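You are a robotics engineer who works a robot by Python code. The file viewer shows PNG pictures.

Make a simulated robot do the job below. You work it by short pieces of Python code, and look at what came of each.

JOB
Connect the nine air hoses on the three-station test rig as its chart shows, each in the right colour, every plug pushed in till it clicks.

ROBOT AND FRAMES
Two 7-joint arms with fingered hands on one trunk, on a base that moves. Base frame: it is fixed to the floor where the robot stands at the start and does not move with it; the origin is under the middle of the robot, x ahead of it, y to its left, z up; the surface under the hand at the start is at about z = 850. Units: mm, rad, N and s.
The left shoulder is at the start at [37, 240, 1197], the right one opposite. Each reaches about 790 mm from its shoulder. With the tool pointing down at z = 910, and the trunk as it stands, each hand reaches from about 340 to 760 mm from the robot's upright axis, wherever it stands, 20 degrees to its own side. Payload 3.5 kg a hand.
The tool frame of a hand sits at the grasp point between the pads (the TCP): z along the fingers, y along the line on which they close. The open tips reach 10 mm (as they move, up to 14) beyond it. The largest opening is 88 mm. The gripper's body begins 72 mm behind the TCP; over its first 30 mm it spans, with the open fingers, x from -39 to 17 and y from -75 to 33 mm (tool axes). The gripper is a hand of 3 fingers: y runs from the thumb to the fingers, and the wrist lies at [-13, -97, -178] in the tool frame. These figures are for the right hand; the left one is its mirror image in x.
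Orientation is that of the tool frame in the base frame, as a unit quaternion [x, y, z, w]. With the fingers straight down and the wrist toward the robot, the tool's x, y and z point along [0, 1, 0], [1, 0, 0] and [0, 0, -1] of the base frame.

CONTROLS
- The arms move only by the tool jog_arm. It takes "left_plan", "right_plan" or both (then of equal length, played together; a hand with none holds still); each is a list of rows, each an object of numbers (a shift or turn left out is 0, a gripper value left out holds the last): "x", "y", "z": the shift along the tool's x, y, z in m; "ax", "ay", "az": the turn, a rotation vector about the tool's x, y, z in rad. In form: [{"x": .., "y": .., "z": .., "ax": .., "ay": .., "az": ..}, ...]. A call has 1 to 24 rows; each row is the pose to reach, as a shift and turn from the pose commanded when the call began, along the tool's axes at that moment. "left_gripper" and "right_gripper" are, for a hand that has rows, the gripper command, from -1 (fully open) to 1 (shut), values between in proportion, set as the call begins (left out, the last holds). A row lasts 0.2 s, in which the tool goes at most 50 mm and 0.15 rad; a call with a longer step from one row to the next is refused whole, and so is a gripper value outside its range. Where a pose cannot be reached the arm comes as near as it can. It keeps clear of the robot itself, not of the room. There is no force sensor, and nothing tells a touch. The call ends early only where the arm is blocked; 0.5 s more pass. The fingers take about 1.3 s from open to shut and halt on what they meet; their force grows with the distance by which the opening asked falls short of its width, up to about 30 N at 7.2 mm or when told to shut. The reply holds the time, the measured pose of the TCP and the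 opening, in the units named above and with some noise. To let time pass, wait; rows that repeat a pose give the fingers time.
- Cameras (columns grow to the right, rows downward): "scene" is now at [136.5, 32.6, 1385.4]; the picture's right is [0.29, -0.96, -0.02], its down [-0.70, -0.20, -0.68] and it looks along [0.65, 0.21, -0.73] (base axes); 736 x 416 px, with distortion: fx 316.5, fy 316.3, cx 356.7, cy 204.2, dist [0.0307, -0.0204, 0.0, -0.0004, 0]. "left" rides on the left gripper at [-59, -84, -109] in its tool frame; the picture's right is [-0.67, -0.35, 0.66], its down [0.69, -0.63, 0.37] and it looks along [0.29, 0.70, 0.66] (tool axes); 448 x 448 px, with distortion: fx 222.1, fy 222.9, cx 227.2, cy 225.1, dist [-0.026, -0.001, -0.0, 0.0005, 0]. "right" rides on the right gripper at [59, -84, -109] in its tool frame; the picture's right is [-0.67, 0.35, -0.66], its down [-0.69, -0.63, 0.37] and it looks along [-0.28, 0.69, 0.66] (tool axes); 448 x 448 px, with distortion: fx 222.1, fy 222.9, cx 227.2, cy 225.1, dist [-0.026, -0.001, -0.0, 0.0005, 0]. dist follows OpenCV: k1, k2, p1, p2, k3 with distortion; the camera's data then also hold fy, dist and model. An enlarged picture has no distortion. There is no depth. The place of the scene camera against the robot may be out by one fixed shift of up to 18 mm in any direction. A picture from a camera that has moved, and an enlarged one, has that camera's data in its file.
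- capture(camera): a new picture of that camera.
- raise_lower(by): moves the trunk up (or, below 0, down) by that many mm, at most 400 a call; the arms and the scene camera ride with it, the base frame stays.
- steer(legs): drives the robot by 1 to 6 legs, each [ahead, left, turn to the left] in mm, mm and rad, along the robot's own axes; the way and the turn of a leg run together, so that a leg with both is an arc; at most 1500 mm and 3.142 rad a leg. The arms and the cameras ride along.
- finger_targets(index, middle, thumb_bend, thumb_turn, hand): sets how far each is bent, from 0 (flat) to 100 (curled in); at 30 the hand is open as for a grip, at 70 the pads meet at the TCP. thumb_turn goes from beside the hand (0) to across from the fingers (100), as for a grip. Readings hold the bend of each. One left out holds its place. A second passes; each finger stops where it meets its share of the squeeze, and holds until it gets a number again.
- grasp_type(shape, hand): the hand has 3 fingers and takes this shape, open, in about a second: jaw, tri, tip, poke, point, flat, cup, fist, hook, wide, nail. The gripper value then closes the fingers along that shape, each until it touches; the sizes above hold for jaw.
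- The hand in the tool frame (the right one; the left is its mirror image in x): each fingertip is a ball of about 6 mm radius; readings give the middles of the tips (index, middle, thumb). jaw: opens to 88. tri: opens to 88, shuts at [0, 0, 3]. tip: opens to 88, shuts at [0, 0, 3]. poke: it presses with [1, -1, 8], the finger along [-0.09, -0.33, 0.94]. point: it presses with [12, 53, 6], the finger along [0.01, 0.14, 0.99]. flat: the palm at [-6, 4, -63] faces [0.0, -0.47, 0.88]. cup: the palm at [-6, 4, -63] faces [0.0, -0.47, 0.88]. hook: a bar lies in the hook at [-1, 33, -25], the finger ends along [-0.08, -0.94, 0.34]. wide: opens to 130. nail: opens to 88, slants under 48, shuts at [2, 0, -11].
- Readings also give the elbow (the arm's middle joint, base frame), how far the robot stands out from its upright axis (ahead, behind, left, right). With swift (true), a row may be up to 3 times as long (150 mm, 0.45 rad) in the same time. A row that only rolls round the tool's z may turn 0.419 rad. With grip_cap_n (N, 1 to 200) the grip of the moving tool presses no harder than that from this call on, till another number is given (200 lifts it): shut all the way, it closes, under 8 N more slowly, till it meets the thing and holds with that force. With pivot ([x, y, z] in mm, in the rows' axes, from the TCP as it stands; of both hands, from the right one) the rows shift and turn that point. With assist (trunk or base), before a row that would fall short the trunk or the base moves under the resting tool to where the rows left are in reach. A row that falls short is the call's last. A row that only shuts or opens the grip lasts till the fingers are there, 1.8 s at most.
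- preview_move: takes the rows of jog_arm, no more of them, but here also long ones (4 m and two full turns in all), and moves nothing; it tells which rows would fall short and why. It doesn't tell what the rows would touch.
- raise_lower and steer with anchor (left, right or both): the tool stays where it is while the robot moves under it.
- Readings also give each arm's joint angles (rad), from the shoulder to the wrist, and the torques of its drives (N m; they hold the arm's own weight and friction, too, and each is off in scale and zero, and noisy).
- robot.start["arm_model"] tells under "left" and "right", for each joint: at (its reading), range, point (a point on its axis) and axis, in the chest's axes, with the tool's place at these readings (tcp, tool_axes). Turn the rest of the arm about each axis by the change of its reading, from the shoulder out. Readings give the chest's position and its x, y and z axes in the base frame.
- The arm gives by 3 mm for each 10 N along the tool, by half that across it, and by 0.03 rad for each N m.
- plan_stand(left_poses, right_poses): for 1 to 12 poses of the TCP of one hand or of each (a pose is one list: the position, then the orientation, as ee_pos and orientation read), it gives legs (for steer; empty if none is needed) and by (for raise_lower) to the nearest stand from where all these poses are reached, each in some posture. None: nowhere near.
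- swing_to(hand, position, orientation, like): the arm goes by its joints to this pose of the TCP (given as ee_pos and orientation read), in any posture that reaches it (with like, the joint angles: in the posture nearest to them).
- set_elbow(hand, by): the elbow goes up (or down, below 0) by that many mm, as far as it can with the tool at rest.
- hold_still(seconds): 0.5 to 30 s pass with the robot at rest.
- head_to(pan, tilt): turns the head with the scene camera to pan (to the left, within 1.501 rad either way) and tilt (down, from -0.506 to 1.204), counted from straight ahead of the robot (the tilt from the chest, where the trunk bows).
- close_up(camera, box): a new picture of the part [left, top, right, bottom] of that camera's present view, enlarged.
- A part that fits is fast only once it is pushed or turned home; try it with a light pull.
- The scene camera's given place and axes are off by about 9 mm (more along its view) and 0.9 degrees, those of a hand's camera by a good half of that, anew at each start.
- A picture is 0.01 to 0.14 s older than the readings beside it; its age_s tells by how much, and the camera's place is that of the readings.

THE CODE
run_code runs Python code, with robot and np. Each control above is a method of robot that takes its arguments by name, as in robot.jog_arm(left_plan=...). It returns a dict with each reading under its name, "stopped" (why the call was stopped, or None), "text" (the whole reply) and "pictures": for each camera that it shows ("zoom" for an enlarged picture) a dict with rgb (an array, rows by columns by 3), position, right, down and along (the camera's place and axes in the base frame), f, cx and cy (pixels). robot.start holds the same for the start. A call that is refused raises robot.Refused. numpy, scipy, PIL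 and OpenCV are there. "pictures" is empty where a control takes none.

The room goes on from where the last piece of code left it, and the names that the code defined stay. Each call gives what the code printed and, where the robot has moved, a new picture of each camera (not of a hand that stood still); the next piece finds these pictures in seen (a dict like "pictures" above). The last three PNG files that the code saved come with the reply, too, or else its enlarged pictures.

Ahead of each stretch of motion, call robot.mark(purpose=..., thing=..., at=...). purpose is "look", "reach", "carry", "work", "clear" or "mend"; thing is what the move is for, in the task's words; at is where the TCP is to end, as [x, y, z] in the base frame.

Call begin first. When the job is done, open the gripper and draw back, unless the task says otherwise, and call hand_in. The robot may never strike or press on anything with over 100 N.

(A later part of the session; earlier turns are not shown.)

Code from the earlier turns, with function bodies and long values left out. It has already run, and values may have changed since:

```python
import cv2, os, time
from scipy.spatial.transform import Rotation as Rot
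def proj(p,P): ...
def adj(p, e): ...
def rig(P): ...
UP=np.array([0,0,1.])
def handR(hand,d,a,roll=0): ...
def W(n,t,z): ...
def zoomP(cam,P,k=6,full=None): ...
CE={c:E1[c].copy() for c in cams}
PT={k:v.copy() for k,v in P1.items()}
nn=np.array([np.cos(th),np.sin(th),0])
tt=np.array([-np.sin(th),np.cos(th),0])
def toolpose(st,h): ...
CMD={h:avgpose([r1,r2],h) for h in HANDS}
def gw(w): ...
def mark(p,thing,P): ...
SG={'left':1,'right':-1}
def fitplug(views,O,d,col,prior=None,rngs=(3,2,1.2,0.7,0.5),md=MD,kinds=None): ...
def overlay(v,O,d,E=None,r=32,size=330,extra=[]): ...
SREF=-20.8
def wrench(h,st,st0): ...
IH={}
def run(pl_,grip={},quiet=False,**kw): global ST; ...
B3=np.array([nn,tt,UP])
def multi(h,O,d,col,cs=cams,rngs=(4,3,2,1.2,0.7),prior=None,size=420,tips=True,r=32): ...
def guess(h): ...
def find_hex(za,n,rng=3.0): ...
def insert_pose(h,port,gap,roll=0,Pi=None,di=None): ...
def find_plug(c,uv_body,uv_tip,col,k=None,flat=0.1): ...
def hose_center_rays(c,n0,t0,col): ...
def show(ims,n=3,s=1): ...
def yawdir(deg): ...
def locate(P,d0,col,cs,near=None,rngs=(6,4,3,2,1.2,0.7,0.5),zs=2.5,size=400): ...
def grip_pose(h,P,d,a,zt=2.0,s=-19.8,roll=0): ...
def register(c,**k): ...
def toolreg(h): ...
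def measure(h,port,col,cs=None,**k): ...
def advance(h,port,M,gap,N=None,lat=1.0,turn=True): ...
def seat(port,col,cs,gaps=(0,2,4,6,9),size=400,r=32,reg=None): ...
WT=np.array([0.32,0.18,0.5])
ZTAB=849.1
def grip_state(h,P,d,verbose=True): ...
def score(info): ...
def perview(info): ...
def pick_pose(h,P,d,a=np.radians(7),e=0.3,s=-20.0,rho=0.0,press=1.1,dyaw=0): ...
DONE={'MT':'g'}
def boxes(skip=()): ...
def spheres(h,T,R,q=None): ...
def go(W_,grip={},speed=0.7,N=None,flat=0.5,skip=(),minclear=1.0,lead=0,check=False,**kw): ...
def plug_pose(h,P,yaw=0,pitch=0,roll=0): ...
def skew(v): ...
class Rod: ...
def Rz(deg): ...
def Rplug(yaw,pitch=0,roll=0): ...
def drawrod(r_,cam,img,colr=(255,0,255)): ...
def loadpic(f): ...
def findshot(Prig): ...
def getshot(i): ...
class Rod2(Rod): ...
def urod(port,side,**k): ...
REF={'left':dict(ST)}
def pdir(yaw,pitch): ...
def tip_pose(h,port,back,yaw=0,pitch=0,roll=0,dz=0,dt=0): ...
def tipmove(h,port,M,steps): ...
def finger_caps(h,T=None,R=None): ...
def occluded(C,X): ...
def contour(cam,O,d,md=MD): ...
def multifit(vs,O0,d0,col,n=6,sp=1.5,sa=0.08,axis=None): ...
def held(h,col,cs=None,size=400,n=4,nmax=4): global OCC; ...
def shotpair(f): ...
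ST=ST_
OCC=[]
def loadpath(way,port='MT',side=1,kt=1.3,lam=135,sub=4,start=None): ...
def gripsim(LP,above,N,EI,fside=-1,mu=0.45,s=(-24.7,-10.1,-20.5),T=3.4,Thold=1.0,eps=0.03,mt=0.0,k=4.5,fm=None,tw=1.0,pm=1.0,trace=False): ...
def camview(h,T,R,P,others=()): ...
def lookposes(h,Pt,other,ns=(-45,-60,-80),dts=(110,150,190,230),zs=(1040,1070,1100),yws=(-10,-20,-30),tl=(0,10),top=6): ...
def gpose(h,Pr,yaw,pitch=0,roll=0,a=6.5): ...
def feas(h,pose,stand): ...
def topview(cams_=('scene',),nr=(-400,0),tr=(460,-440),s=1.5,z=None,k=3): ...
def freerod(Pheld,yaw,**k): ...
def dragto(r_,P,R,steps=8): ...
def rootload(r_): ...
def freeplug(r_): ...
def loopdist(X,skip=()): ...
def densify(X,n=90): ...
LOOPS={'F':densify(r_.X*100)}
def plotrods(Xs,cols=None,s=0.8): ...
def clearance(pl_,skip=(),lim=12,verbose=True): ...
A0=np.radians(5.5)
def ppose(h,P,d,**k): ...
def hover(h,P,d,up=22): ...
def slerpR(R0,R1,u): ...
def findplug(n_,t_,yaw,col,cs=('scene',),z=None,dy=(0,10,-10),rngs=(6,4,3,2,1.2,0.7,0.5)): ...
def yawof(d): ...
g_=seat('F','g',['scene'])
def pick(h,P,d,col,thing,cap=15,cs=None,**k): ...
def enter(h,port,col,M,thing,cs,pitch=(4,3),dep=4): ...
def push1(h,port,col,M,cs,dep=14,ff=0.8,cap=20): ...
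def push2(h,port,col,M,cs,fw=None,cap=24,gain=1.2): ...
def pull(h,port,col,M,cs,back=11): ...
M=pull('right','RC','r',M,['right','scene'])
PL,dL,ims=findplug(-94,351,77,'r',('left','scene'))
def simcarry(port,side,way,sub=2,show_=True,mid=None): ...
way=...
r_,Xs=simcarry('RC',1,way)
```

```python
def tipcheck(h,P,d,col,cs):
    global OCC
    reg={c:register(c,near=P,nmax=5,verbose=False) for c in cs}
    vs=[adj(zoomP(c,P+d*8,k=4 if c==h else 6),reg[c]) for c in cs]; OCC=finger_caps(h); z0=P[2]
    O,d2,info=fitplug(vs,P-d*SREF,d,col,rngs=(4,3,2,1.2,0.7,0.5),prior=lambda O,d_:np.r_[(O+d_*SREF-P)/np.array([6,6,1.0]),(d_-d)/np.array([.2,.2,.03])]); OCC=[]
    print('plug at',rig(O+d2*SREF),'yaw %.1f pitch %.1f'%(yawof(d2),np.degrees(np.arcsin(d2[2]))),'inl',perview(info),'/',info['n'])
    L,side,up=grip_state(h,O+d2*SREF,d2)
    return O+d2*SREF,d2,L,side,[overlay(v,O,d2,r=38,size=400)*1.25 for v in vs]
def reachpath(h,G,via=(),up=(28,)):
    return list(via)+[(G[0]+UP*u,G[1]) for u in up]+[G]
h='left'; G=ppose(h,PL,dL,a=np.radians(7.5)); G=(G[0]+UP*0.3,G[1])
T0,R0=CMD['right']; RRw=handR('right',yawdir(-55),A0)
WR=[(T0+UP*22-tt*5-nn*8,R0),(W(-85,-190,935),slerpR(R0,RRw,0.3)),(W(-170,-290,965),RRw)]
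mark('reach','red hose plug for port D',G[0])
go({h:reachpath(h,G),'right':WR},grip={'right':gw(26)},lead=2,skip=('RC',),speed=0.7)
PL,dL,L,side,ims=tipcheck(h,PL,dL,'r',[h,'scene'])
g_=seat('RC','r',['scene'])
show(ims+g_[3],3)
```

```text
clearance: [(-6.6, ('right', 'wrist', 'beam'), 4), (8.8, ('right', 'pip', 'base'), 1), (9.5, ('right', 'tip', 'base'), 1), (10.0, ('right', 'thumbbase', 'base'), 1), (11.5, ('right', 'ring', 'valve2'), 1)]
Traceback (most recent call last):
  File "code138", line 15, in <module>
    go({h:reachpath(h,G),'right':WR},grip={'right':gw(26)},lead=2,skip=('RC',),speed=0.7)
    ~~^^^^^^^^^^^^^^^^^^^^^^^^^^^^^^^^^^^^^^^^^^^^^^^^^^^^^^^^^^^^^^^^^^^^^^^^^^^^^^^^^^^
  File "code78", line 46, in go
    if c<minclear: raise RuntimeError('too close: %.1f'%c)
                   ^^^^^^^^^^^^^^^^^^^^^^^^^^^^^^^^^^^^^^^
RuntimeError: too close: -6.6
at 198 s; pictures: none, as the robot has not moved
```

```python
def leave_lower(h):
    T0,R0=CMD[h]; return [(T0+UP*9-nn*16,R0),(T0+UP*30-nn*46+tt*SG[h]*14,R0)]
h='left'
WR=leave_lower('right')+[(W(-115,-205,945),slerpR(R0,RRw,0.45)),(W(-170,-290,965),RRw)]
go({h:reachpath(h,G),'right':WR},grip={'right':gw(26)},lead=2,skip=('RC',),speed=0.7)
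PL,dL,L,side,ims=tipcheck(h,PL,dL,'r',[h,'scene'])
g_=seat('RC','r',['scene'])
show(ims+g_[3],3)
```

```text
clearance: [(8.8, ('right', 'pip', 'base'), 1), (9.3, ('right', 'wrist', 'beam'), 4), (9.5, ('right', 'tip', 'base'), 1), (10.0, ('right', 'thumbbase', 'base'), 1), (11.5, ('right', 'ring', 'valve2'), 1)]
left at [-95.8 344.  860.7] off [ 2.1 -1.6  0.4] [-0.1 -0.1 -0.2] w 25.6 q [ 0.34  0.98 -0.36  1.85  1.   -1.28  0.72] elbow [-456.  477. 1031.]
right at [-171.6 -291.4  965. ] off [-1.6 -1.4  0. ] [0.3 0.3 0. ] w 25.4 q [ 0.77  1.61 -0.9   2.22  1.4  -0.84  0.59] elbow [-462. -531. 1221.]
plug at [-97.71 346.23 856.04] yaw 77.9 pitch -0.3 inl [46, 67] / 140
   in tool [ 0.  -1.4  5.9] [0.99 0.01 0.15] | s [-25.9 -10.8 -21. ] side [ 20.8  20.2 -19.1] above [1.7 4.5 2.7] e=2.7 heights [ 8.6 11.4  9.7]
SEAT RC gap 0.82 side [-0.07 -0.05] yaw,pitch [ 0.2 -0.5] inl [72]
at 203 s; pictures: scene, right, left, v070.png
```

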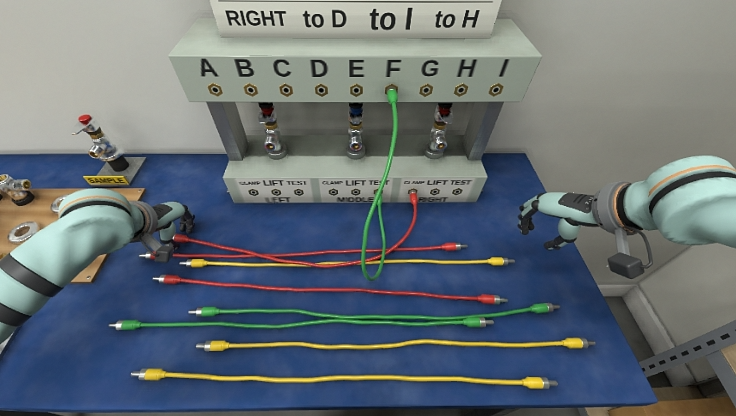

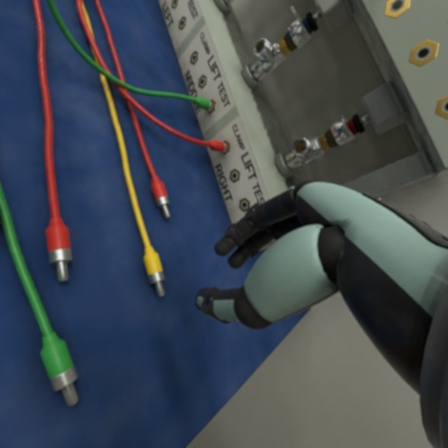

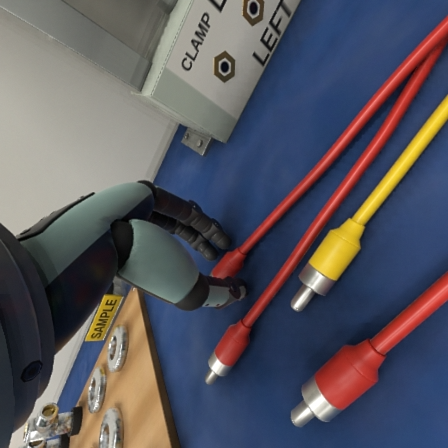

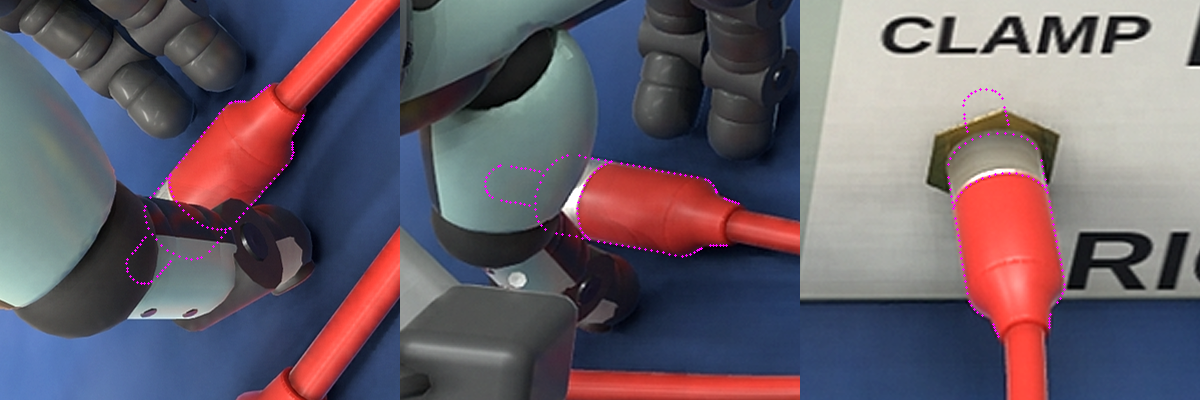

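```python
def shut(h,P,d,col,dz=0,dtilt=0,rho=0,dside=0,ds=0,cap=18,cs=None):
    T0,R0=CMD[h]; lf=np.cross(UP,d); lf/=np.linalg.norm(lf)
    Q=Rot.from_rotvec(-lf*np.radians(dtilt)-SG[h]*d*np.radians(rho)).as_matrix()
    T1=T0+UP*dz+R0[:,1]*dside+d*ds
    run({h:(np.array([T1,T1]),np.array([Q@R0]*2))},grip={h:1},grip_cap_n=cap)
    IH[h]=((P-toolpose(ST,h)[0])@CMD[h][1],d@CMD[h][1])
    O,d2,ims=held(h,col,cs or [h,'scene'],n=4); print('   tips',ST[h+'_fingertips']); return O,d2,ims
O,d,ims=shut('left',PL+UP*0.5,dL,'r',dz=-0.9,dtilt=-1.5,rho=-0.5,cap=20)
show(ims,2)
```

```text
left at [-96.8 344.4 863. ] off [ 1.1 -1.2  3.6] [ 0.1 -0.2 -0.2] w 7.9 q [ 0.35  0.98 -0.36  1.84  1.04 -1.28  0.71] elbow [-454.  479. 1037.]
   fit 70.8 of 91; next other pose [(70.6, array([ 1. , -0.2, -1.5]))]
left holds at [-97.9  344.73 857.94] yaw 79.2 pitch 0.9 inl {'left': 35, 'scene': 39} w 7.9
   in tool [-0.3 -2.6  4. ] [ 0.99 -0.01  0.11] | s [-25.6 -10.8 -20.6] side [ 15.2  13.3 -10.7] above [-0.6  1.4  1.4] e=0.8 heights [ 8.  10.3 10.3]
   tips [[-5.0, 12.6, 4.1], [9.9, 10.6, 3.7], [-0.1, -13.3, 2.6]]
at 204 s; pictures: scene, left, v071.png
```

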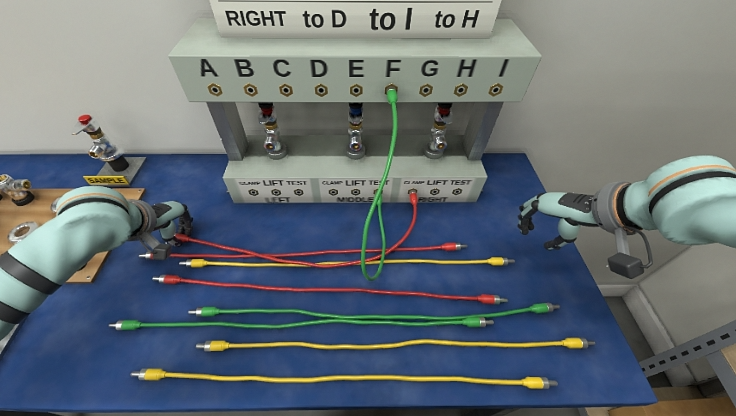

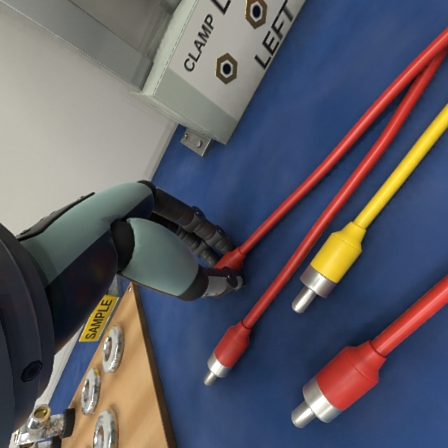

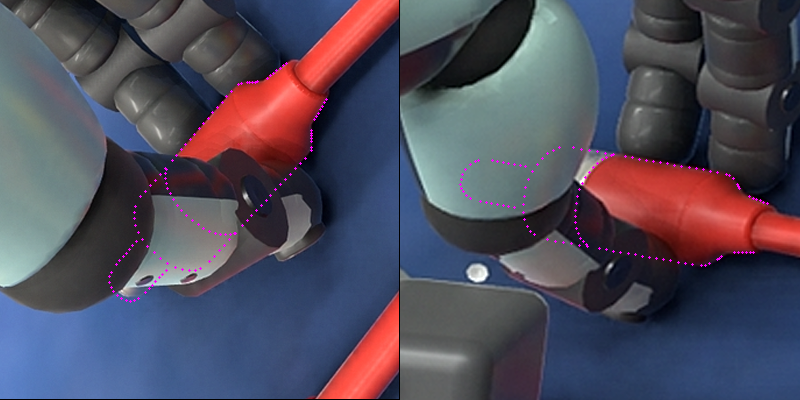

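```python
h='left'; T0,R0=CMD[h]
mark('carry','red hose plug to port D',tip_pose(h,'D',8,0,16)[0])
run({h:(np.array([T0+UP*3.5,T0+UP*6]),np.array([R0,R0]))},grip={h:1},grip_cap_n=20)
O,d,ims=held(h,'r',[h,'scene'],n=4); print(ST[h+'_fingertips'],ST[h+'_bend'])
show(ims,2)
```

```text
left at [-96.4 343.4 866.5] off [ 1.5 -2.2  1.1] [ 0.1 -0.1 -0.2] w 7.1 q [ 0.35  0.99 -0.36  1.85  1.05 -1.29  0.72] elbow [-452.  479. 1037.]
   fit 48.0 of 79; next other pose [(46.1, array([-2.5,  0.3,  3. ]))]
left holds at [-96.26 348.56 861.57] yaw 82.5 pitch -2.3 inl {'left': 25, 'scene': 30} w 7.1
   in tool [ 3.9 -1.1  5. ] [ 0.98 -0.07  0.16] | s [-36.  -16.9 -22.5] side [  7.1  12.6 -10.1] above [-0.   1.5  3.1] e=1.8 heights [13.1 13.8 15.6]
[[-10.6, 7.0, 2.6], [8.8, 11.2, 4.2], [2.0, -11.1, 1.7]] [69.0, 64.0, 66.0, 100.0]
at 205 s; pictures: scene, left, v072.png
```

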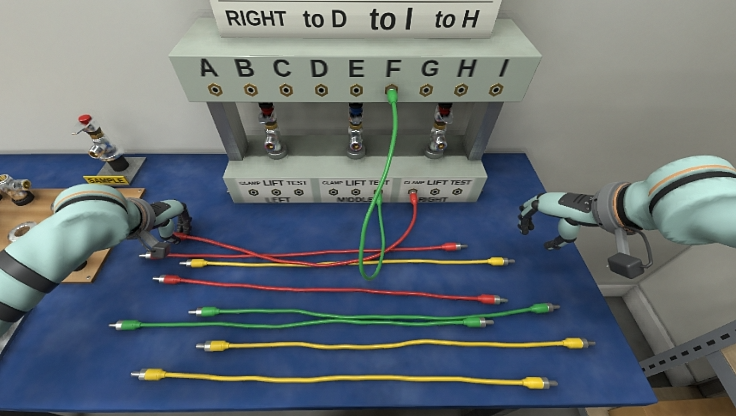

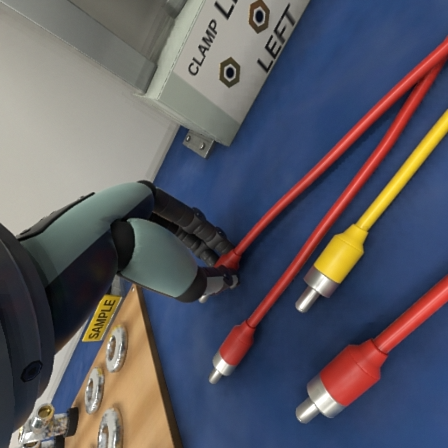

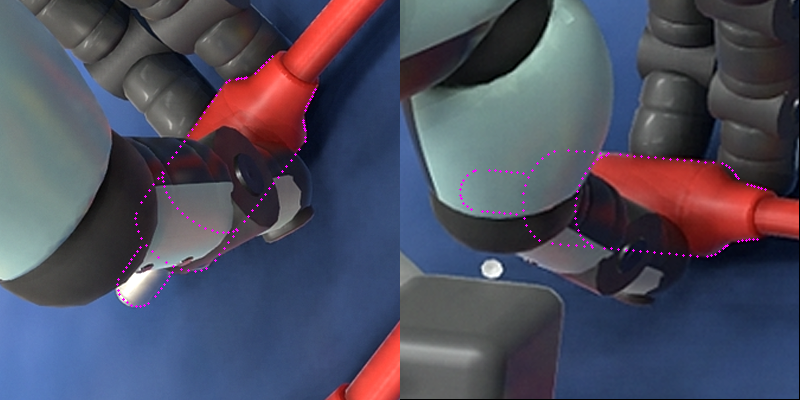

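```python
NOMT=lambda h:np.array([[-5.2,10,3.7],[9.6,10,3.1],[0,-11.5,2.3]])*[SG[h],1,1]
def nomheights(h):
    T,R=toolpose(ST,h); return (T+NOMT(h)@R.T)[:,2]-ZTAB
def ppose(h,P,d,a=A0,s=-19.8,hi=7.4,e=0.2):
    """tips clear of the table (index at least hi, thumb 9), else about level with the plug's axis"""
    R=handR(h,d,a,0); tp=NOMT(h)@R.T; T=P+d*(s-SREF)+UP*e-WT@tp
    hs=(T+tp)[:,2]-ZTAB; lack=(np.array([hi,hi,hi+1.6])-hs).max()
    return T+UP*max(0,lack),R
h='left'; T0,R0=CMD[h]; off=toolpose(ST,h)[0]-T0
Pn=W(-97,348,856.7); dn=yawdir(80.5)
G=ppose(h,Pn,dn,a=np.radians(6)); print(rig(G[0]))
G=(G[0]-off,G[1])
mark('mend','red hose plug for port D',G[0])
run({h:(np.array([T0-UP*4,T0-UP*4.5,G[0]+UP*0.3]),np.array([R0,R0,G[1]]))},grip={h:gw(25)})
PL,dL,L,side,ims=tipcheck(h,Pn,dn,'r',[h,'scene']); print(nomheights(h),ST[h+'_fingertips'])
show(ims,2)
```

```text
[-96.16 348.5  860.72]
left at [-96.8 351.2 860.2] off [0.9 0.5 0.3] [ 0.3 -0.2 -0.4] w 25.4 q [ 0.33  0.99 -0.34  1.83  1.03 -1.26  0.72] elbow [-456.  480. 1032.]
plug at [-97.12 348.8  857.59] yaw 77.3 pitch -0.8 inl [52, 69] / 147
   in tool [-2.3 -1.5  3. ] [0.99 0.05 0.12] | s [-22.4  -8.7 -19.4] side [ 20.9  19.4 -18.7] above [-0.1  1.4  1.2] e=0.8 heights [8.4 9.6 9.7]
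[6.88 9.09 8.79] [[-4.9, 19.3, 2.9], [8.9, 18.5, 3.1], [0.1, -20.1, 2.0]]
at 206 s; pictures: scene, left, v073.png
```

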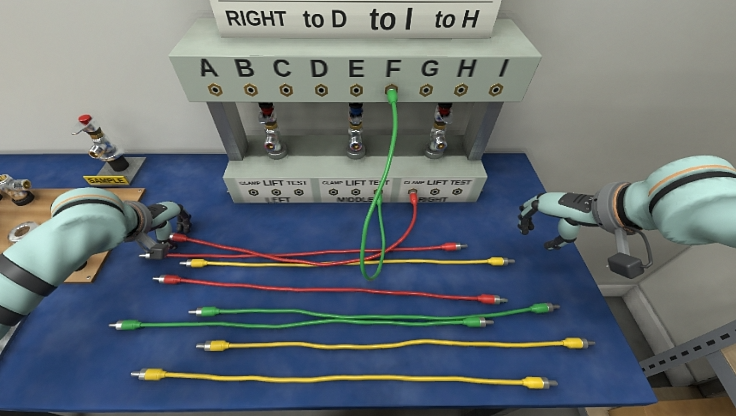

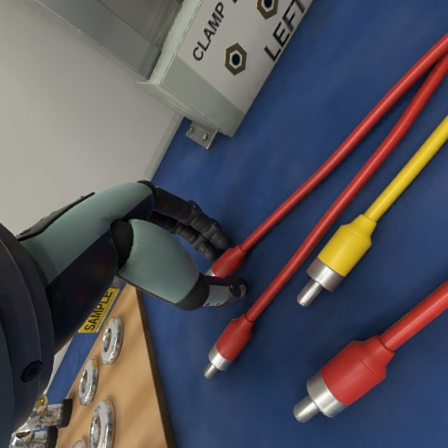

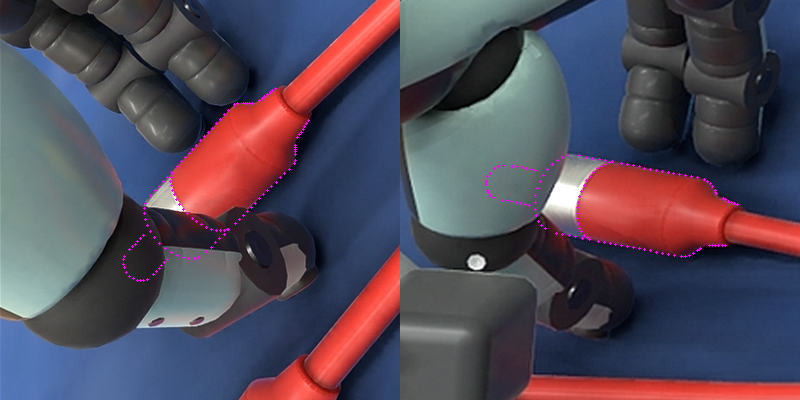

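```python
def shut(h,P,d,col,cap=18,a=None,s=-19.8,hi=7.5,cs=None,dz=None):
    """small correction from the last measurement, then close"""
    T0,R0=CMD[h]; Tv,Rv=toolreg(h); di=d@Rv
    R1=handR(h,yawdir(yawof(d)),np.arcsin(R0[2,0]*SG[h]) if a is None else a); 
    Pi=(P-Tv)@Rv; dh=yawdir(yawof(d))
    along=(P-Tv)@dh+(s-SREF)-0.3; side=np.clip(Pi[1]+1.0,-4,4) if abs(Pi[1]+1)>2 else 0
    Tr=toolpose(ST,h)[0]; hs=(Tr+NOMT(h)@R1.T)[:,2]-ZTAB
    if dz is None:
        ev=WT@((Tv+NOMT(h)@R1.T)[:,2])-P[2]; dz=max((np.array([hi,hi,hi+1.5])-hs).max(),0.3-ev)
    print('   correct along %.1f side %.1f dz %.1f'%(along,side,dz))
    T1=T0+UP*dz+R0[:,1]*side+dh*along
    run({h:(np.array([T1,T1]),np.array([R1]*2))},grip={h:1},grip_cap_n=cap)
    IH[h]=((P-Tv-(T1-T0))@R1*[1,0,1]+[0,-1.2,0],d@R1)
    O,d2,ims=held(h,col,cs or [h,'scene'],n=4); print('   tips',ST[h+'_fingertips'],nomheights(h).round(1)); return O,d2,ims
O,d,ims=shut('left',PL,dL,'r',cap=19)
show(ims,2)
```

```text
correct along -1.3 side 0.0 dz 0.6
left at [-96.1 349.2 861.6] off [ 1.9 -0.2  1.1] [ 0.3 -0.  -0.3] w 7.6 q [ 0.34  1.   -0.35  1.82  1.07 -1.23  0.65] elbow [-456.  480. 1039.]
   fit 71.5 of 91; next other pose [(66.4, array([-1.5,  0.2,  2.2]))]
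left holds at [-97.98 349.31 856.96] yaw 78.0 pitch -0.7 inl {'left': 34, 'scene': 44} w 7.6
   in tool [-0.3 -3.   4.3] [ 0.99 -0.01  0.12] | s [-26.1 -11.7 -19.9] side [ 12.8  13.1 -11.6] above [-0.5  1.6  1.8] e=1.0 heights [7.5 9.4 9.6]
   tips [[-5.5, 9.9, 4.2], [9.1, 10.0, 3.8], [0.6, -14.6, 2.6]] [ 8.2 10.5 10.2]
at 207 s; pictures: scene, left, v074.png
```

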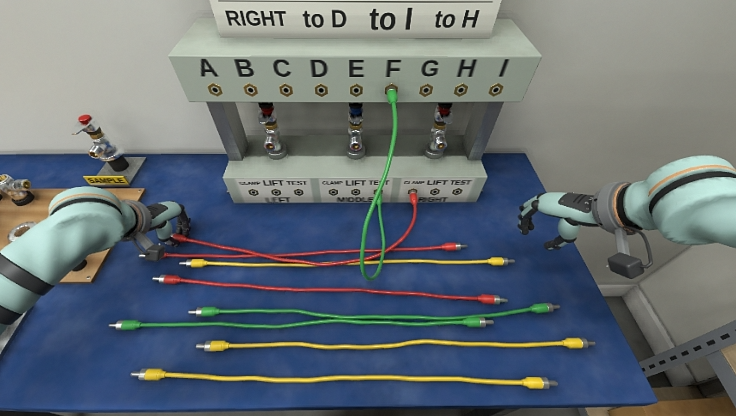

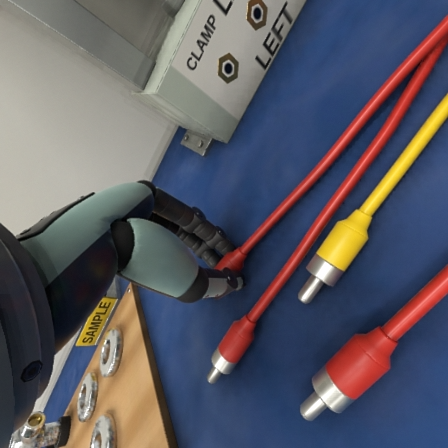

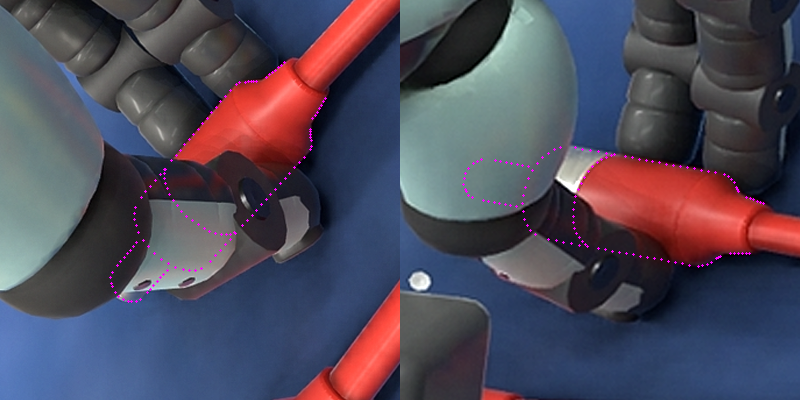

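```python
h='left'
IH[h]=(np.array([-0.3,-1.8,4.0]),IH[h][1])
wp=[plug_pose(h,W(-100,333,897),68,6),plug_pose(h,W(-110,240,1000),32,20),plug_pose(h,W(-85,120,1083),6,25),tip_pose(h,'D',8,0,17)]
mark('carry','red hose plug to port D',wp[-1][0])
go({h:wp},speed=0.8)
M=measure(h,'D','r',[h,'scene'],n=8)
print(ST[h+'_fingertips'])
show(M['ims'],len(M['ims']))
```

```text
left at [ -41.7   52.  1113.3] off [ 1.6 -1.2 -1. ] [ 0.1 -0.4 -0.1] w 8.0 q [ 1.28  0.73 -0.66  1.63  1.86 -1.54 -0.24] elbow [-262.  359. 1158.]
   fit 76.7 of 116; next other pose [(38.1, array([ 0.6, -4.8, -0.8]))]
left holds at [ -38.03   54.09 1109.03] yaw 12.7 pitch 16.7 inl {'left': 36, 'scene': 57} w 8.0
   in tool [ 3.1 -2.   5.7] [ 0.97 -0.23  0.12] | s [-31.2 -17.2 -21.6] side [  8.7  11.5 -10.5] above [1.  3.4 3.4] e=2.6 heights [258.7 265.2 262. ]
   D tip [-4.87  6.58 -1.63] collar [-18.6    3.48  -5.86] | tcp off [ 0.03 -1.04 -1.28]
[[-4.8, 8.8, 3.5], [9.7, 8.3, 2.8], [0.3, -12.1, 2.3]]
at 211 s; pictures: scene, left, v075.png
```

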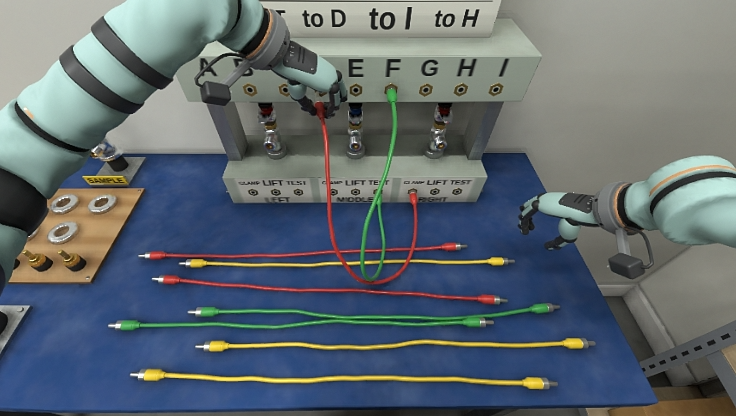

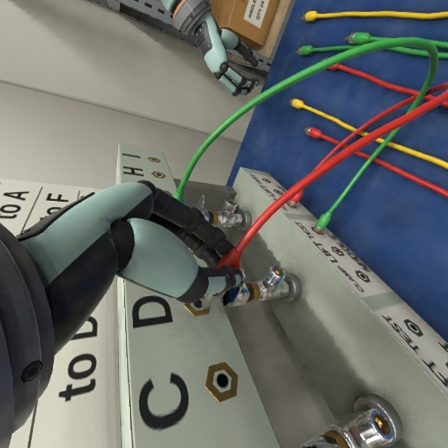

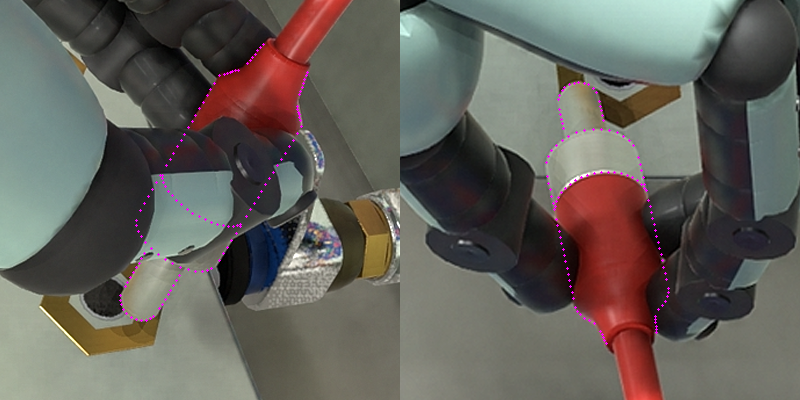

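```python
h='left'
mark('work','red hose plug into port D',tipmove(h,'D',M,[(15,0,0)])[0][0]); REF[h]=dict(ST)
go({h:tipmove(h,'D',M,[(-3.8,5,14,0.3),(-1.5,4,12,0.3),(4,3,10,0.2)])},N=5,flat=0.6)
M=measure(h,'D','r',[h,'scene'],n=8); print(wrench(h,ST,REF[h])[0].round(1),ST[h+'_fingertips'])
show(M['ims'],len(M['ims']))
```

```text
left at [ -35.2   51.2 1120.3] off [ 0.7 -1.8 -0.4] [ 0.3 -0.3 -0.2] w 7.1 q [ 1.37  0.67 -0.68  1.39  2.13 -1.7  -0.41] elbow [-249.  333. 1179.]
   fit 70.9 of 110; next other pose [(58.5, array([-0.2, -1.5, -0.6]))]
left holds at [ -31.89   52.05 1115.4 ] yaw 5.4 pitch 8.2 inl {'left': 32, 'scene': 50} w 7.1
   in tool [ 3.3 -1.9  6. ] [ 0.95 -0.27  0.15] | s [-31.9 -17.9 -22.4] side [ 9.1 11.5 -9.1] above [0.1 3.6 3.6] e=2.5 heights [265.3 271.  269.1]
   D tip [ 3.09  0.37 -0.4 ] collar [-11.4   -1.01  -2.5 ] | tcp off [-1.11 -1.98 -0.57]
[-1.9  1.5 -0.8] [[-4.8, 9.9, 4.3], [9.7, 8.3, 2.8], [-0.2, -10.3, 2.2]]
at 213 s; pictures: scene, left, v076.png
```

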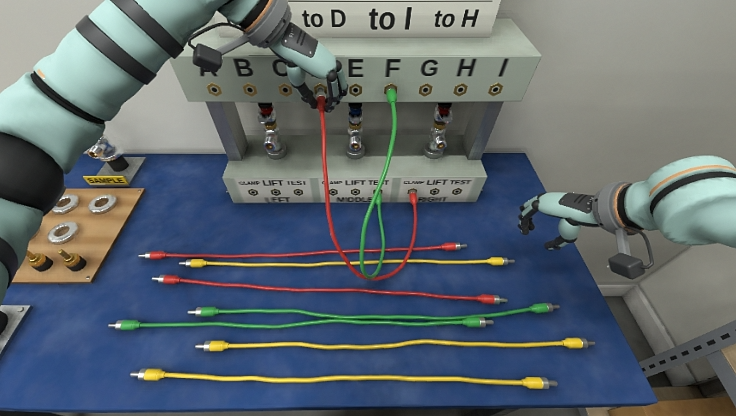

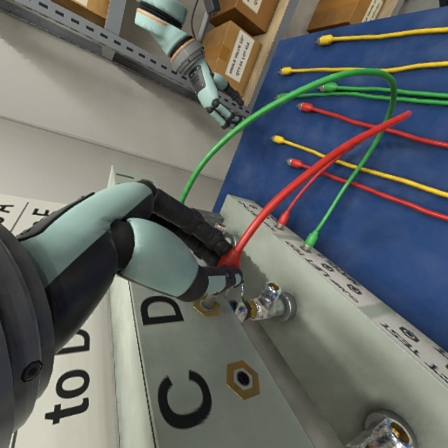

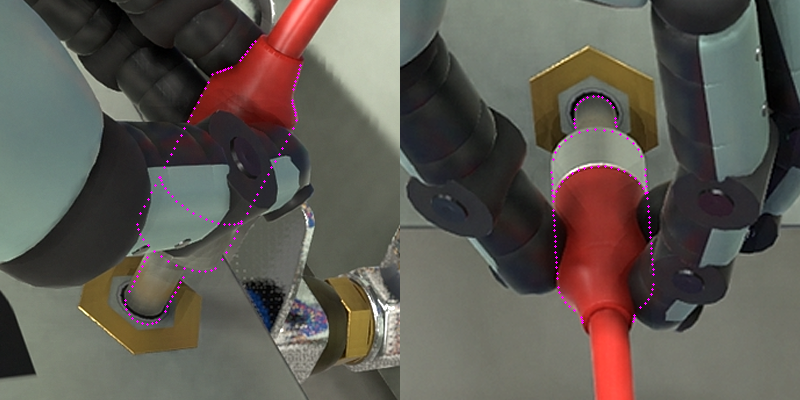

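```python
M=push1('left','D','r',M,['left','scene'],dep=13,ff=1.2,cap=19)
show(M['ims'],len(M['ims']))
```

```text
clearance: [(9.5, ('left', 'thumbbase', 'beam'), 4)]
left at [ -29.3   56.2 1127.2] off [-3.4 -1.3  0.4] [ 0.  -0.1 -0.4] w 6.6 q [ 1.47  0.6  -0.7   1.1   2.37 -1.89 -0.49] elbow [-241.  307. 1198.]
   fit 51.0 of 65; next other pose [(43.3, array([ 0.1, -0.4, -2.1]))]
left holds at [ -25.54   55.35 1121.18] yaw 0.6 pitch 0.7 inl {'left': 28, 'scene': 27} w 6.6
   in tool [ 2.1 -0.8  6. ] [ 0.95 -0.28  0.13] | s [-30.6 -16.1 -21.8] side [ 8.3 11.5 -9.1] above [0.4 3.7 3.4] e=2.5 heights [272.9 276.5 274.9]
   D tip [9.96 0.73 0.75] collar [-4.74  0.58  0.57] | tcp off [-2.77 -2.09 -0.03]
   force [-8.4  1.  -2.7]
at 214 s; pictures: scene, left, v077.png
```

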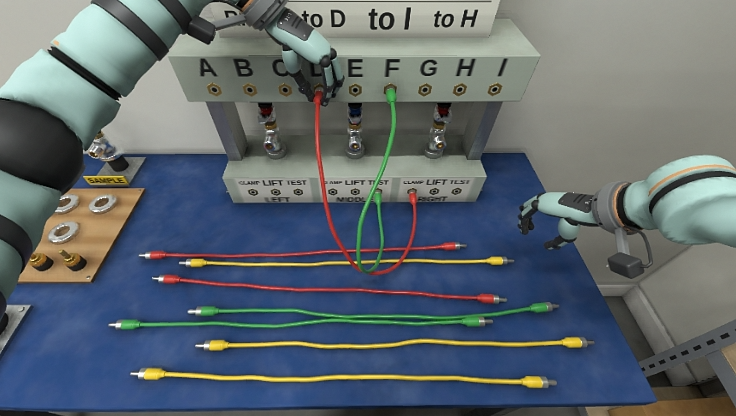

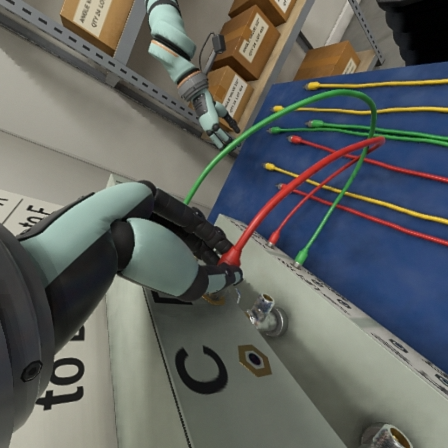

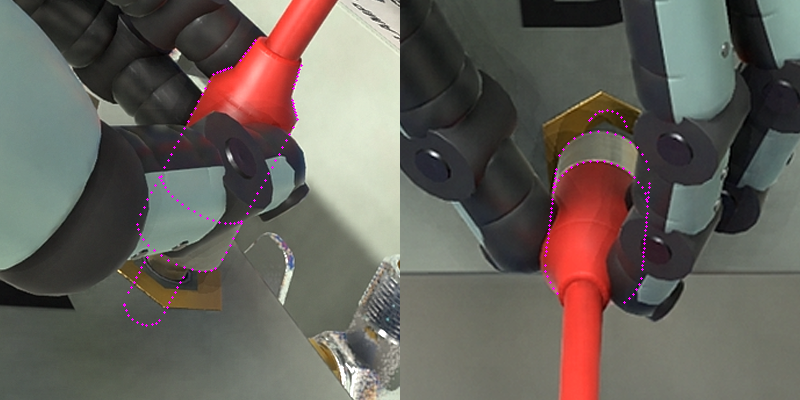

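```python
M=push2('left','D','r',M,['left','scene'],fw=7.5,cap=22,gain=1.5)
show(M['ims'],len(M['ims']))
```

```text
clearance: [(2.5, ('left', 'thumbbase', 'beam'), 3), (5.5, ('left', 'thumbip', 'beam'), 3), (8.1, ('left', 'tip', 'beam'), 3)]
left at [ -24.2   54.6 1127. ] off [-5.8 -2.4  0.6] [ 0.  -0.2 -0.5] w 6.6 q [ 1.48  0.58 -0.7   1.04  2.37 -1.9  -0.52] elbow [-239.  297. 1203.]
   fit 60.8 of 69; next other pose [(35.6, array([-0.3,  0.6,  2. ]))]
left holds at [ -24.56   53.64 1121.43] yaw 3.3 pitch 0.7 inl {'left': 30, 'scene': 36} w 6.6
   in tool [-0.3 -0.1  6.2] [ 0.93 -0.33  0.13] | s [-29.4 -16.6 -21.5] side [  8.7  10.5 -10. ] above [1.2 3.7 3.9] e=3.0 heights [273.9 276.7 275.6]
   D tip [10.88  0.7   0.98] collar [-3.8  -0.15  0.81] | tcp off [-6.84 -3.18  1.22]
   force [-15.2  -0.3  -2.9] [-0.37  0.16 -0.1 ]
at 215 s; pictures: scene, left, v078.png
```

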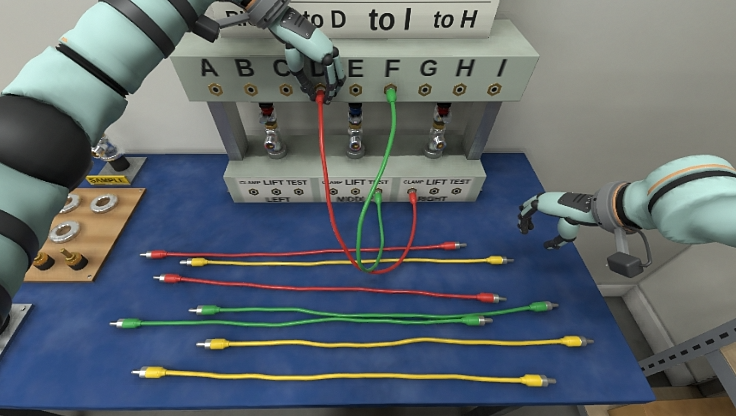

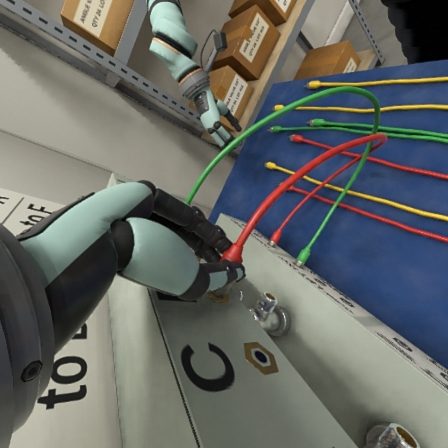

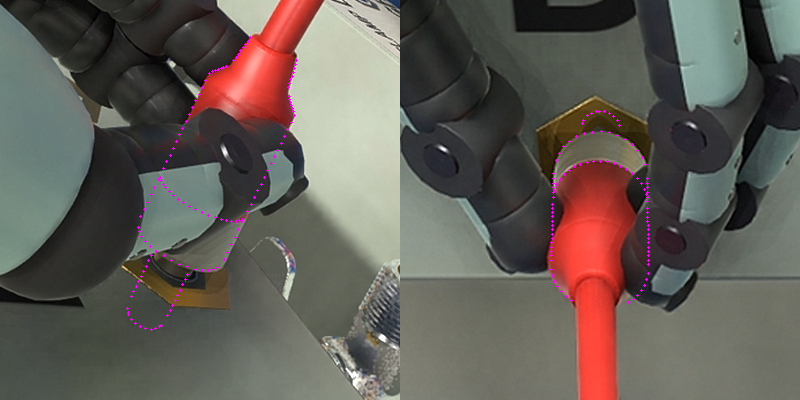

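```python
h='left'; T0,R0=CMD[h]
go({h:[(T0+tt*2.0-UP*1.3+nn*0.5,R0),(T0+tt*2.4-UP*1.5+nn*3,R0)]},N=3,flat=0.5,minclear=-7)
M=measure(h,'D','r',[h,'scene'],n=4); print(wrench(h,ST,REF[h]),ST[h+'_fingertips'])
show(M['ims'],len(M['ims']))
```

```text
clearance: [(-0.8, ('left', 'thumbbase', 'beam'), 3), (2.5, ('left', 'thumbip', 'beam'), 3), (5.1, ('left', 'tip', 'beam'), 3), (11.7, ('left', 'palm', 'beam'), 3)]
left at [ -21.    55.6 1128.2] off [-5.7 -3.9  3.3] [-0.1 -0.3 -0.4] w 6.5 q [ 1.49  0.58 -0.7   1.02  2.38 -1.91 -0.53] elbow [-239.  297. 1200.]
   fit 59.2 of 74; next other pose [(43.2, array([-0.2, -1.6, -2.3]))]
left holds at [ -20.35   54.66 1120.64] yaw 1.4 pitch 2.0 inl {'left': 27, 'scene': 38} w 6.5
   in tool [0.3 0.2 6.2] [ 0.95 -0.3   0.11] | s [-29.2 -16.6 -21.4] side [ 10.1  10.  -10. ] above [1.3 3.6 3.5] e=2.8 heights [273.1 275.9 274.4]
   D tip [15.11  0.5   1.  ] collar [0.43 0.16 0.49] | tcp off [-6.06 -4.17  1.84]
(array([-15.54,  -1.79,  -1.55]), array([-0.67, -0.37,  0.17])) [[-4.6, 12.3, 4.0], [7.6, 8.3, 3.1], [-2.9, -9.3, 2.6]]
at 216 s; pictures: scene, left, v079.png
```

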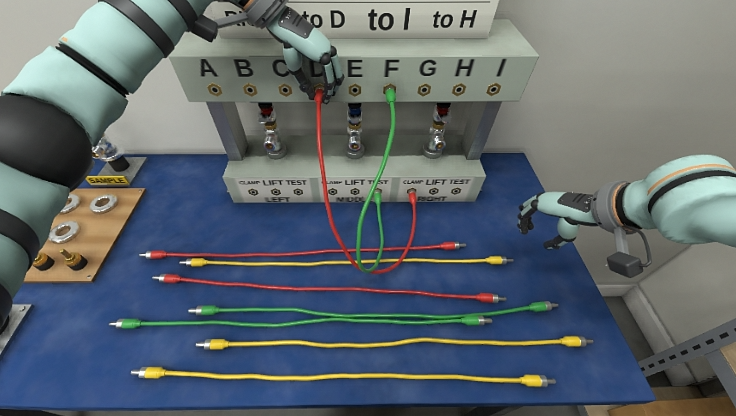

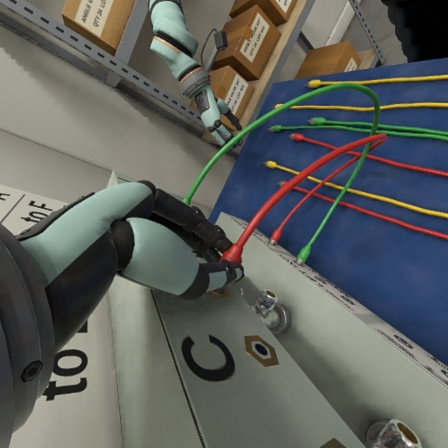

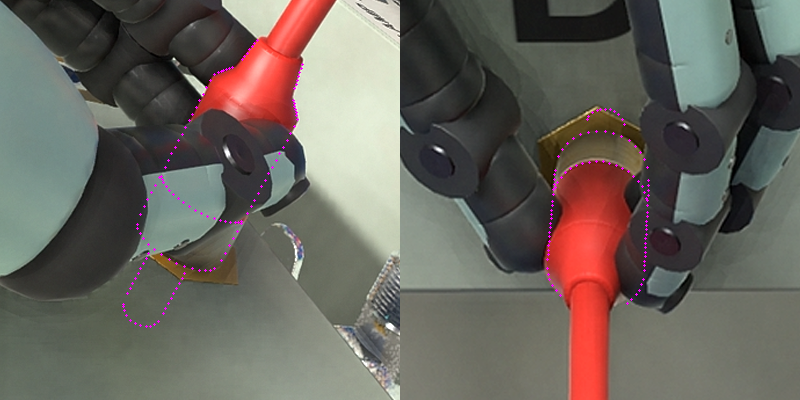

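```python
def pull(h,port,col,M,cs,extra=4.0):
    T0,R0=CMD[h]; off=B3@(toolpose(ST,h)[0]-T0)
    back=float(np.clip(-off[0]+2.5+extra,8,14)); lat=tt*off[1]*0.6+UP*off[2]*0.4
    go({h:[(T0-nn*back+lat,R0)]},N=2,flat=0.5,minclear=-7,skip=(port,))
    M=measure(h,port,col,cs,n=4); M['F']=wrench(h,ST,REF[h])[0]; print('   force',M['F'].round(1)); return M
M=pull('left','D','r',M,['left','scene'])
show(M['ims'],len(M['ims']))
```

```text
clearance: [(4.9, ('left', 'thumbbase', 'beam'), 1), (8.5, ('left', 'thumbip', 'beam'), 1), (11.2, ('left', 'tip', 'beam'), 1)]
left at [ -23.    55.1 1126.6] off [ 4.5 -2.   0.4] [ 0.2 -0.4 -0.1] w 6.1 q [ 1.47  0.6  -0.7   1.11  2.37 -1.88 -0.49] elbow [-238.  306. 1195.]
   fit 49.4 of 71; next other pose [(42.6, array([ 0. , -1. , -1.4]))]
left holds at [ -20.36   54.75 1119.55] yaw 1.6 pitch 3.6 inl {'left': 19, 'scene': 37} w 6.1
   in tool [ 2.9 -0.7  6.7] [ 0.95 -0.29  0.08] | s [-31.1 -19.2 -22. ] side [ 7.9 10.  -8.9] above [1.8 3.8 4.2] e=3.4 heights [272.  274.9 274.1]
   D tip [15.05  0.72  0.92] collar [ 0.39  0.32 -0.  ] | tcp off [ 3.26 -1.85 -0.45]
   force [ 6.9 -0.2  1.8]
at 217 s; pictures: scene, right, v080.png
```

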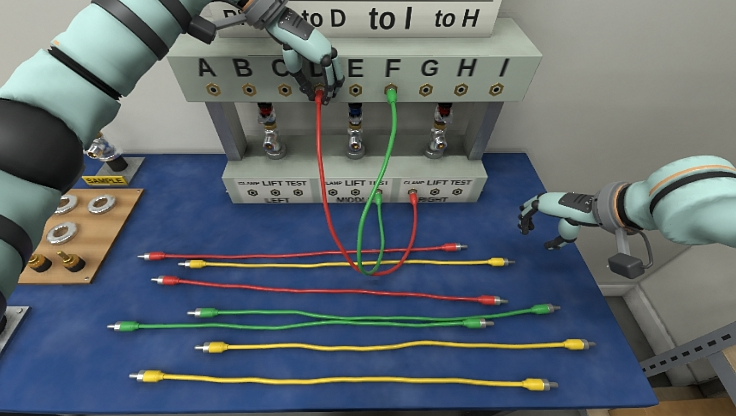

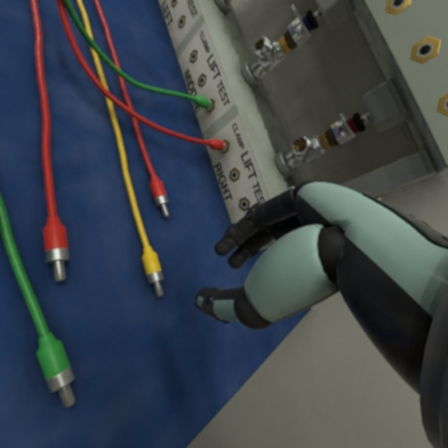

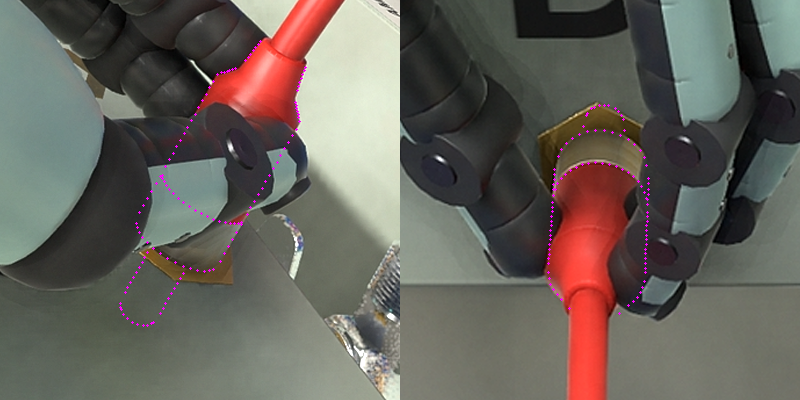

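```python
DONE['D']='r'
X=r_.X*100; LOOPS['D']=densify(X)
im=cv2.resize(seen['scene']['rgb'],None,fx=2,fy=2,interpolation=cv2.INTER_CUBIC); sc_=adj(seen['scene'],CE['scene'])
def drawloops(cam,im,k=2):
    for L in LOOPS.values():
        for u in proj(cam,np.array([W(*p) for p in L[::3]])): cv2.circle(im,(int(u[0]*k),int(u[1]*k)),1,(255,255,255),-1)
drawloops(sc_,im)
fr=freerod([-301,217,856.5],90); Xs=[fr.X*100]
for P_,y_,p_,ro in (([-285,212,893],80,6,0),([-190,150,925],42,12,-5),([-100,60,905],12,9,-12),([-47,0,885],0,4,-14),([-21,0,885],0,0,-14)):
    dragto(fr,P_,Rplug(y_,p_,ro)); Xs.append(fr.X*100); print(P_,rootload(fr).round(1),freeplug(fr),loopdist(fr.X*100))
Pf,yf=freeplug(fr)
way=[(list(Pf),yf,0),([-262,-285,900],-76,6),([-215,-205,1020],-50,18),([-165,-90,1135],-22,26),([-125,40,1160],-4,26),([-75,145,1118],0,22),([-43,165,1112],0,16),([-20.5,165,1120.9],0,0)]
r2_,Xs2=simcarry('ML',-1,way)
show([im[100:700,400:1100],plotrods(Xs+Xs2)],2)
```

```text
[-285, 212, 893] [1.4 3.8 0. ] (array([-301., -341.,  855.]), -90) {'F': 98, 'D': 116}
[-190, 150, 925] [1.3 5.  0. ] (array([-300., -359.,  855.]), -88) {'F': 91, 'D': 98}
[-100, 60, 905] [0.5 4.2 0. ] (array([-300., -366.,  855.]), -80) {'F': 55, 'D': 49}
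[-47, 0, 885] [ 0.8  4.  -0. ] (array([-303., -367.,  855.]), -77) {'F': 27, 'D': 32}
[-21, 0, 885] [ 1.8  5.5 -0. ] (array([-310., -367.,  855.]), -81) {'F': 18, 'D': 25}
[-286. -326.  878.] [-78.   3.] load [2.7 3.7 0.1] F 129.0 {'F': 39, 'D': 40}
[-262. -285.  900.] [-76.   6.] load [ 5.4  4.9 -0.1] F 145.0 {'F': 48, 'D': 52}
[-238. -245.  960.] [-63.  12.] load [ 5.4  6.9 -1. ] F 149.0 {'F': 48, 'D': 56}
[-215. -205. 1020.] [-50.  18.] load [ 4.   8.  -2.2] F 150.0 {'F': 48, 'D': 59}
[-190. -148. 1078.] [-36.  22.] load [ 3.4  8.8 -3.7] F 157.0 {'F': 48, 'D': 58}
[-165.  -90. 1135.] [-22.  26.] load [ 3.   9.7 -5.2] F 171.0 {'F': 41, 'D': 46}
[-145.  -25. 1148.] [-13.  26.] load [ 3.4  8.8 -6.4] F 168.0 {'F': 44, 'D': 48}
[-125.   40. 1160.] [-4. 26.] load [ 3.1  7.2 -7.6] F 161.0 {'F': 48, 'D': 49}
[-100.   92. 1139.] [-2. 24.] load [ 3.1  5.7 -8.6] F 152.0 {'F': 48, 'D': 52}
[ -75.  145. 1118.] [ 0. 22.] load [ 2.2  4.6 -9.7] F 142.0 {'F': 48, 'D': 82}
[ -59.  155. 1115.] [ 0. 19.] load [  1.8   4.6 -10. ] F 139.0 {'F': 48, 'D': 82}
[ -43.  165. 1112.] [ 0. 16.] load [  1.6   4.8 -10.3] F 136.0 {'F': 48, 'D': 82}
[ -32.  165. 1116.] [0. 8.] load [  1.    6.6 -10.3] F 137.0 {'F': 48, 'D': 75}
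[ -20.  165. 1121.] [0. 0.] load [  0.4   8.5 -10.3] F 181.0 {'F': 48, 'D': 68}
at 217 s; pictures: v081.png
```

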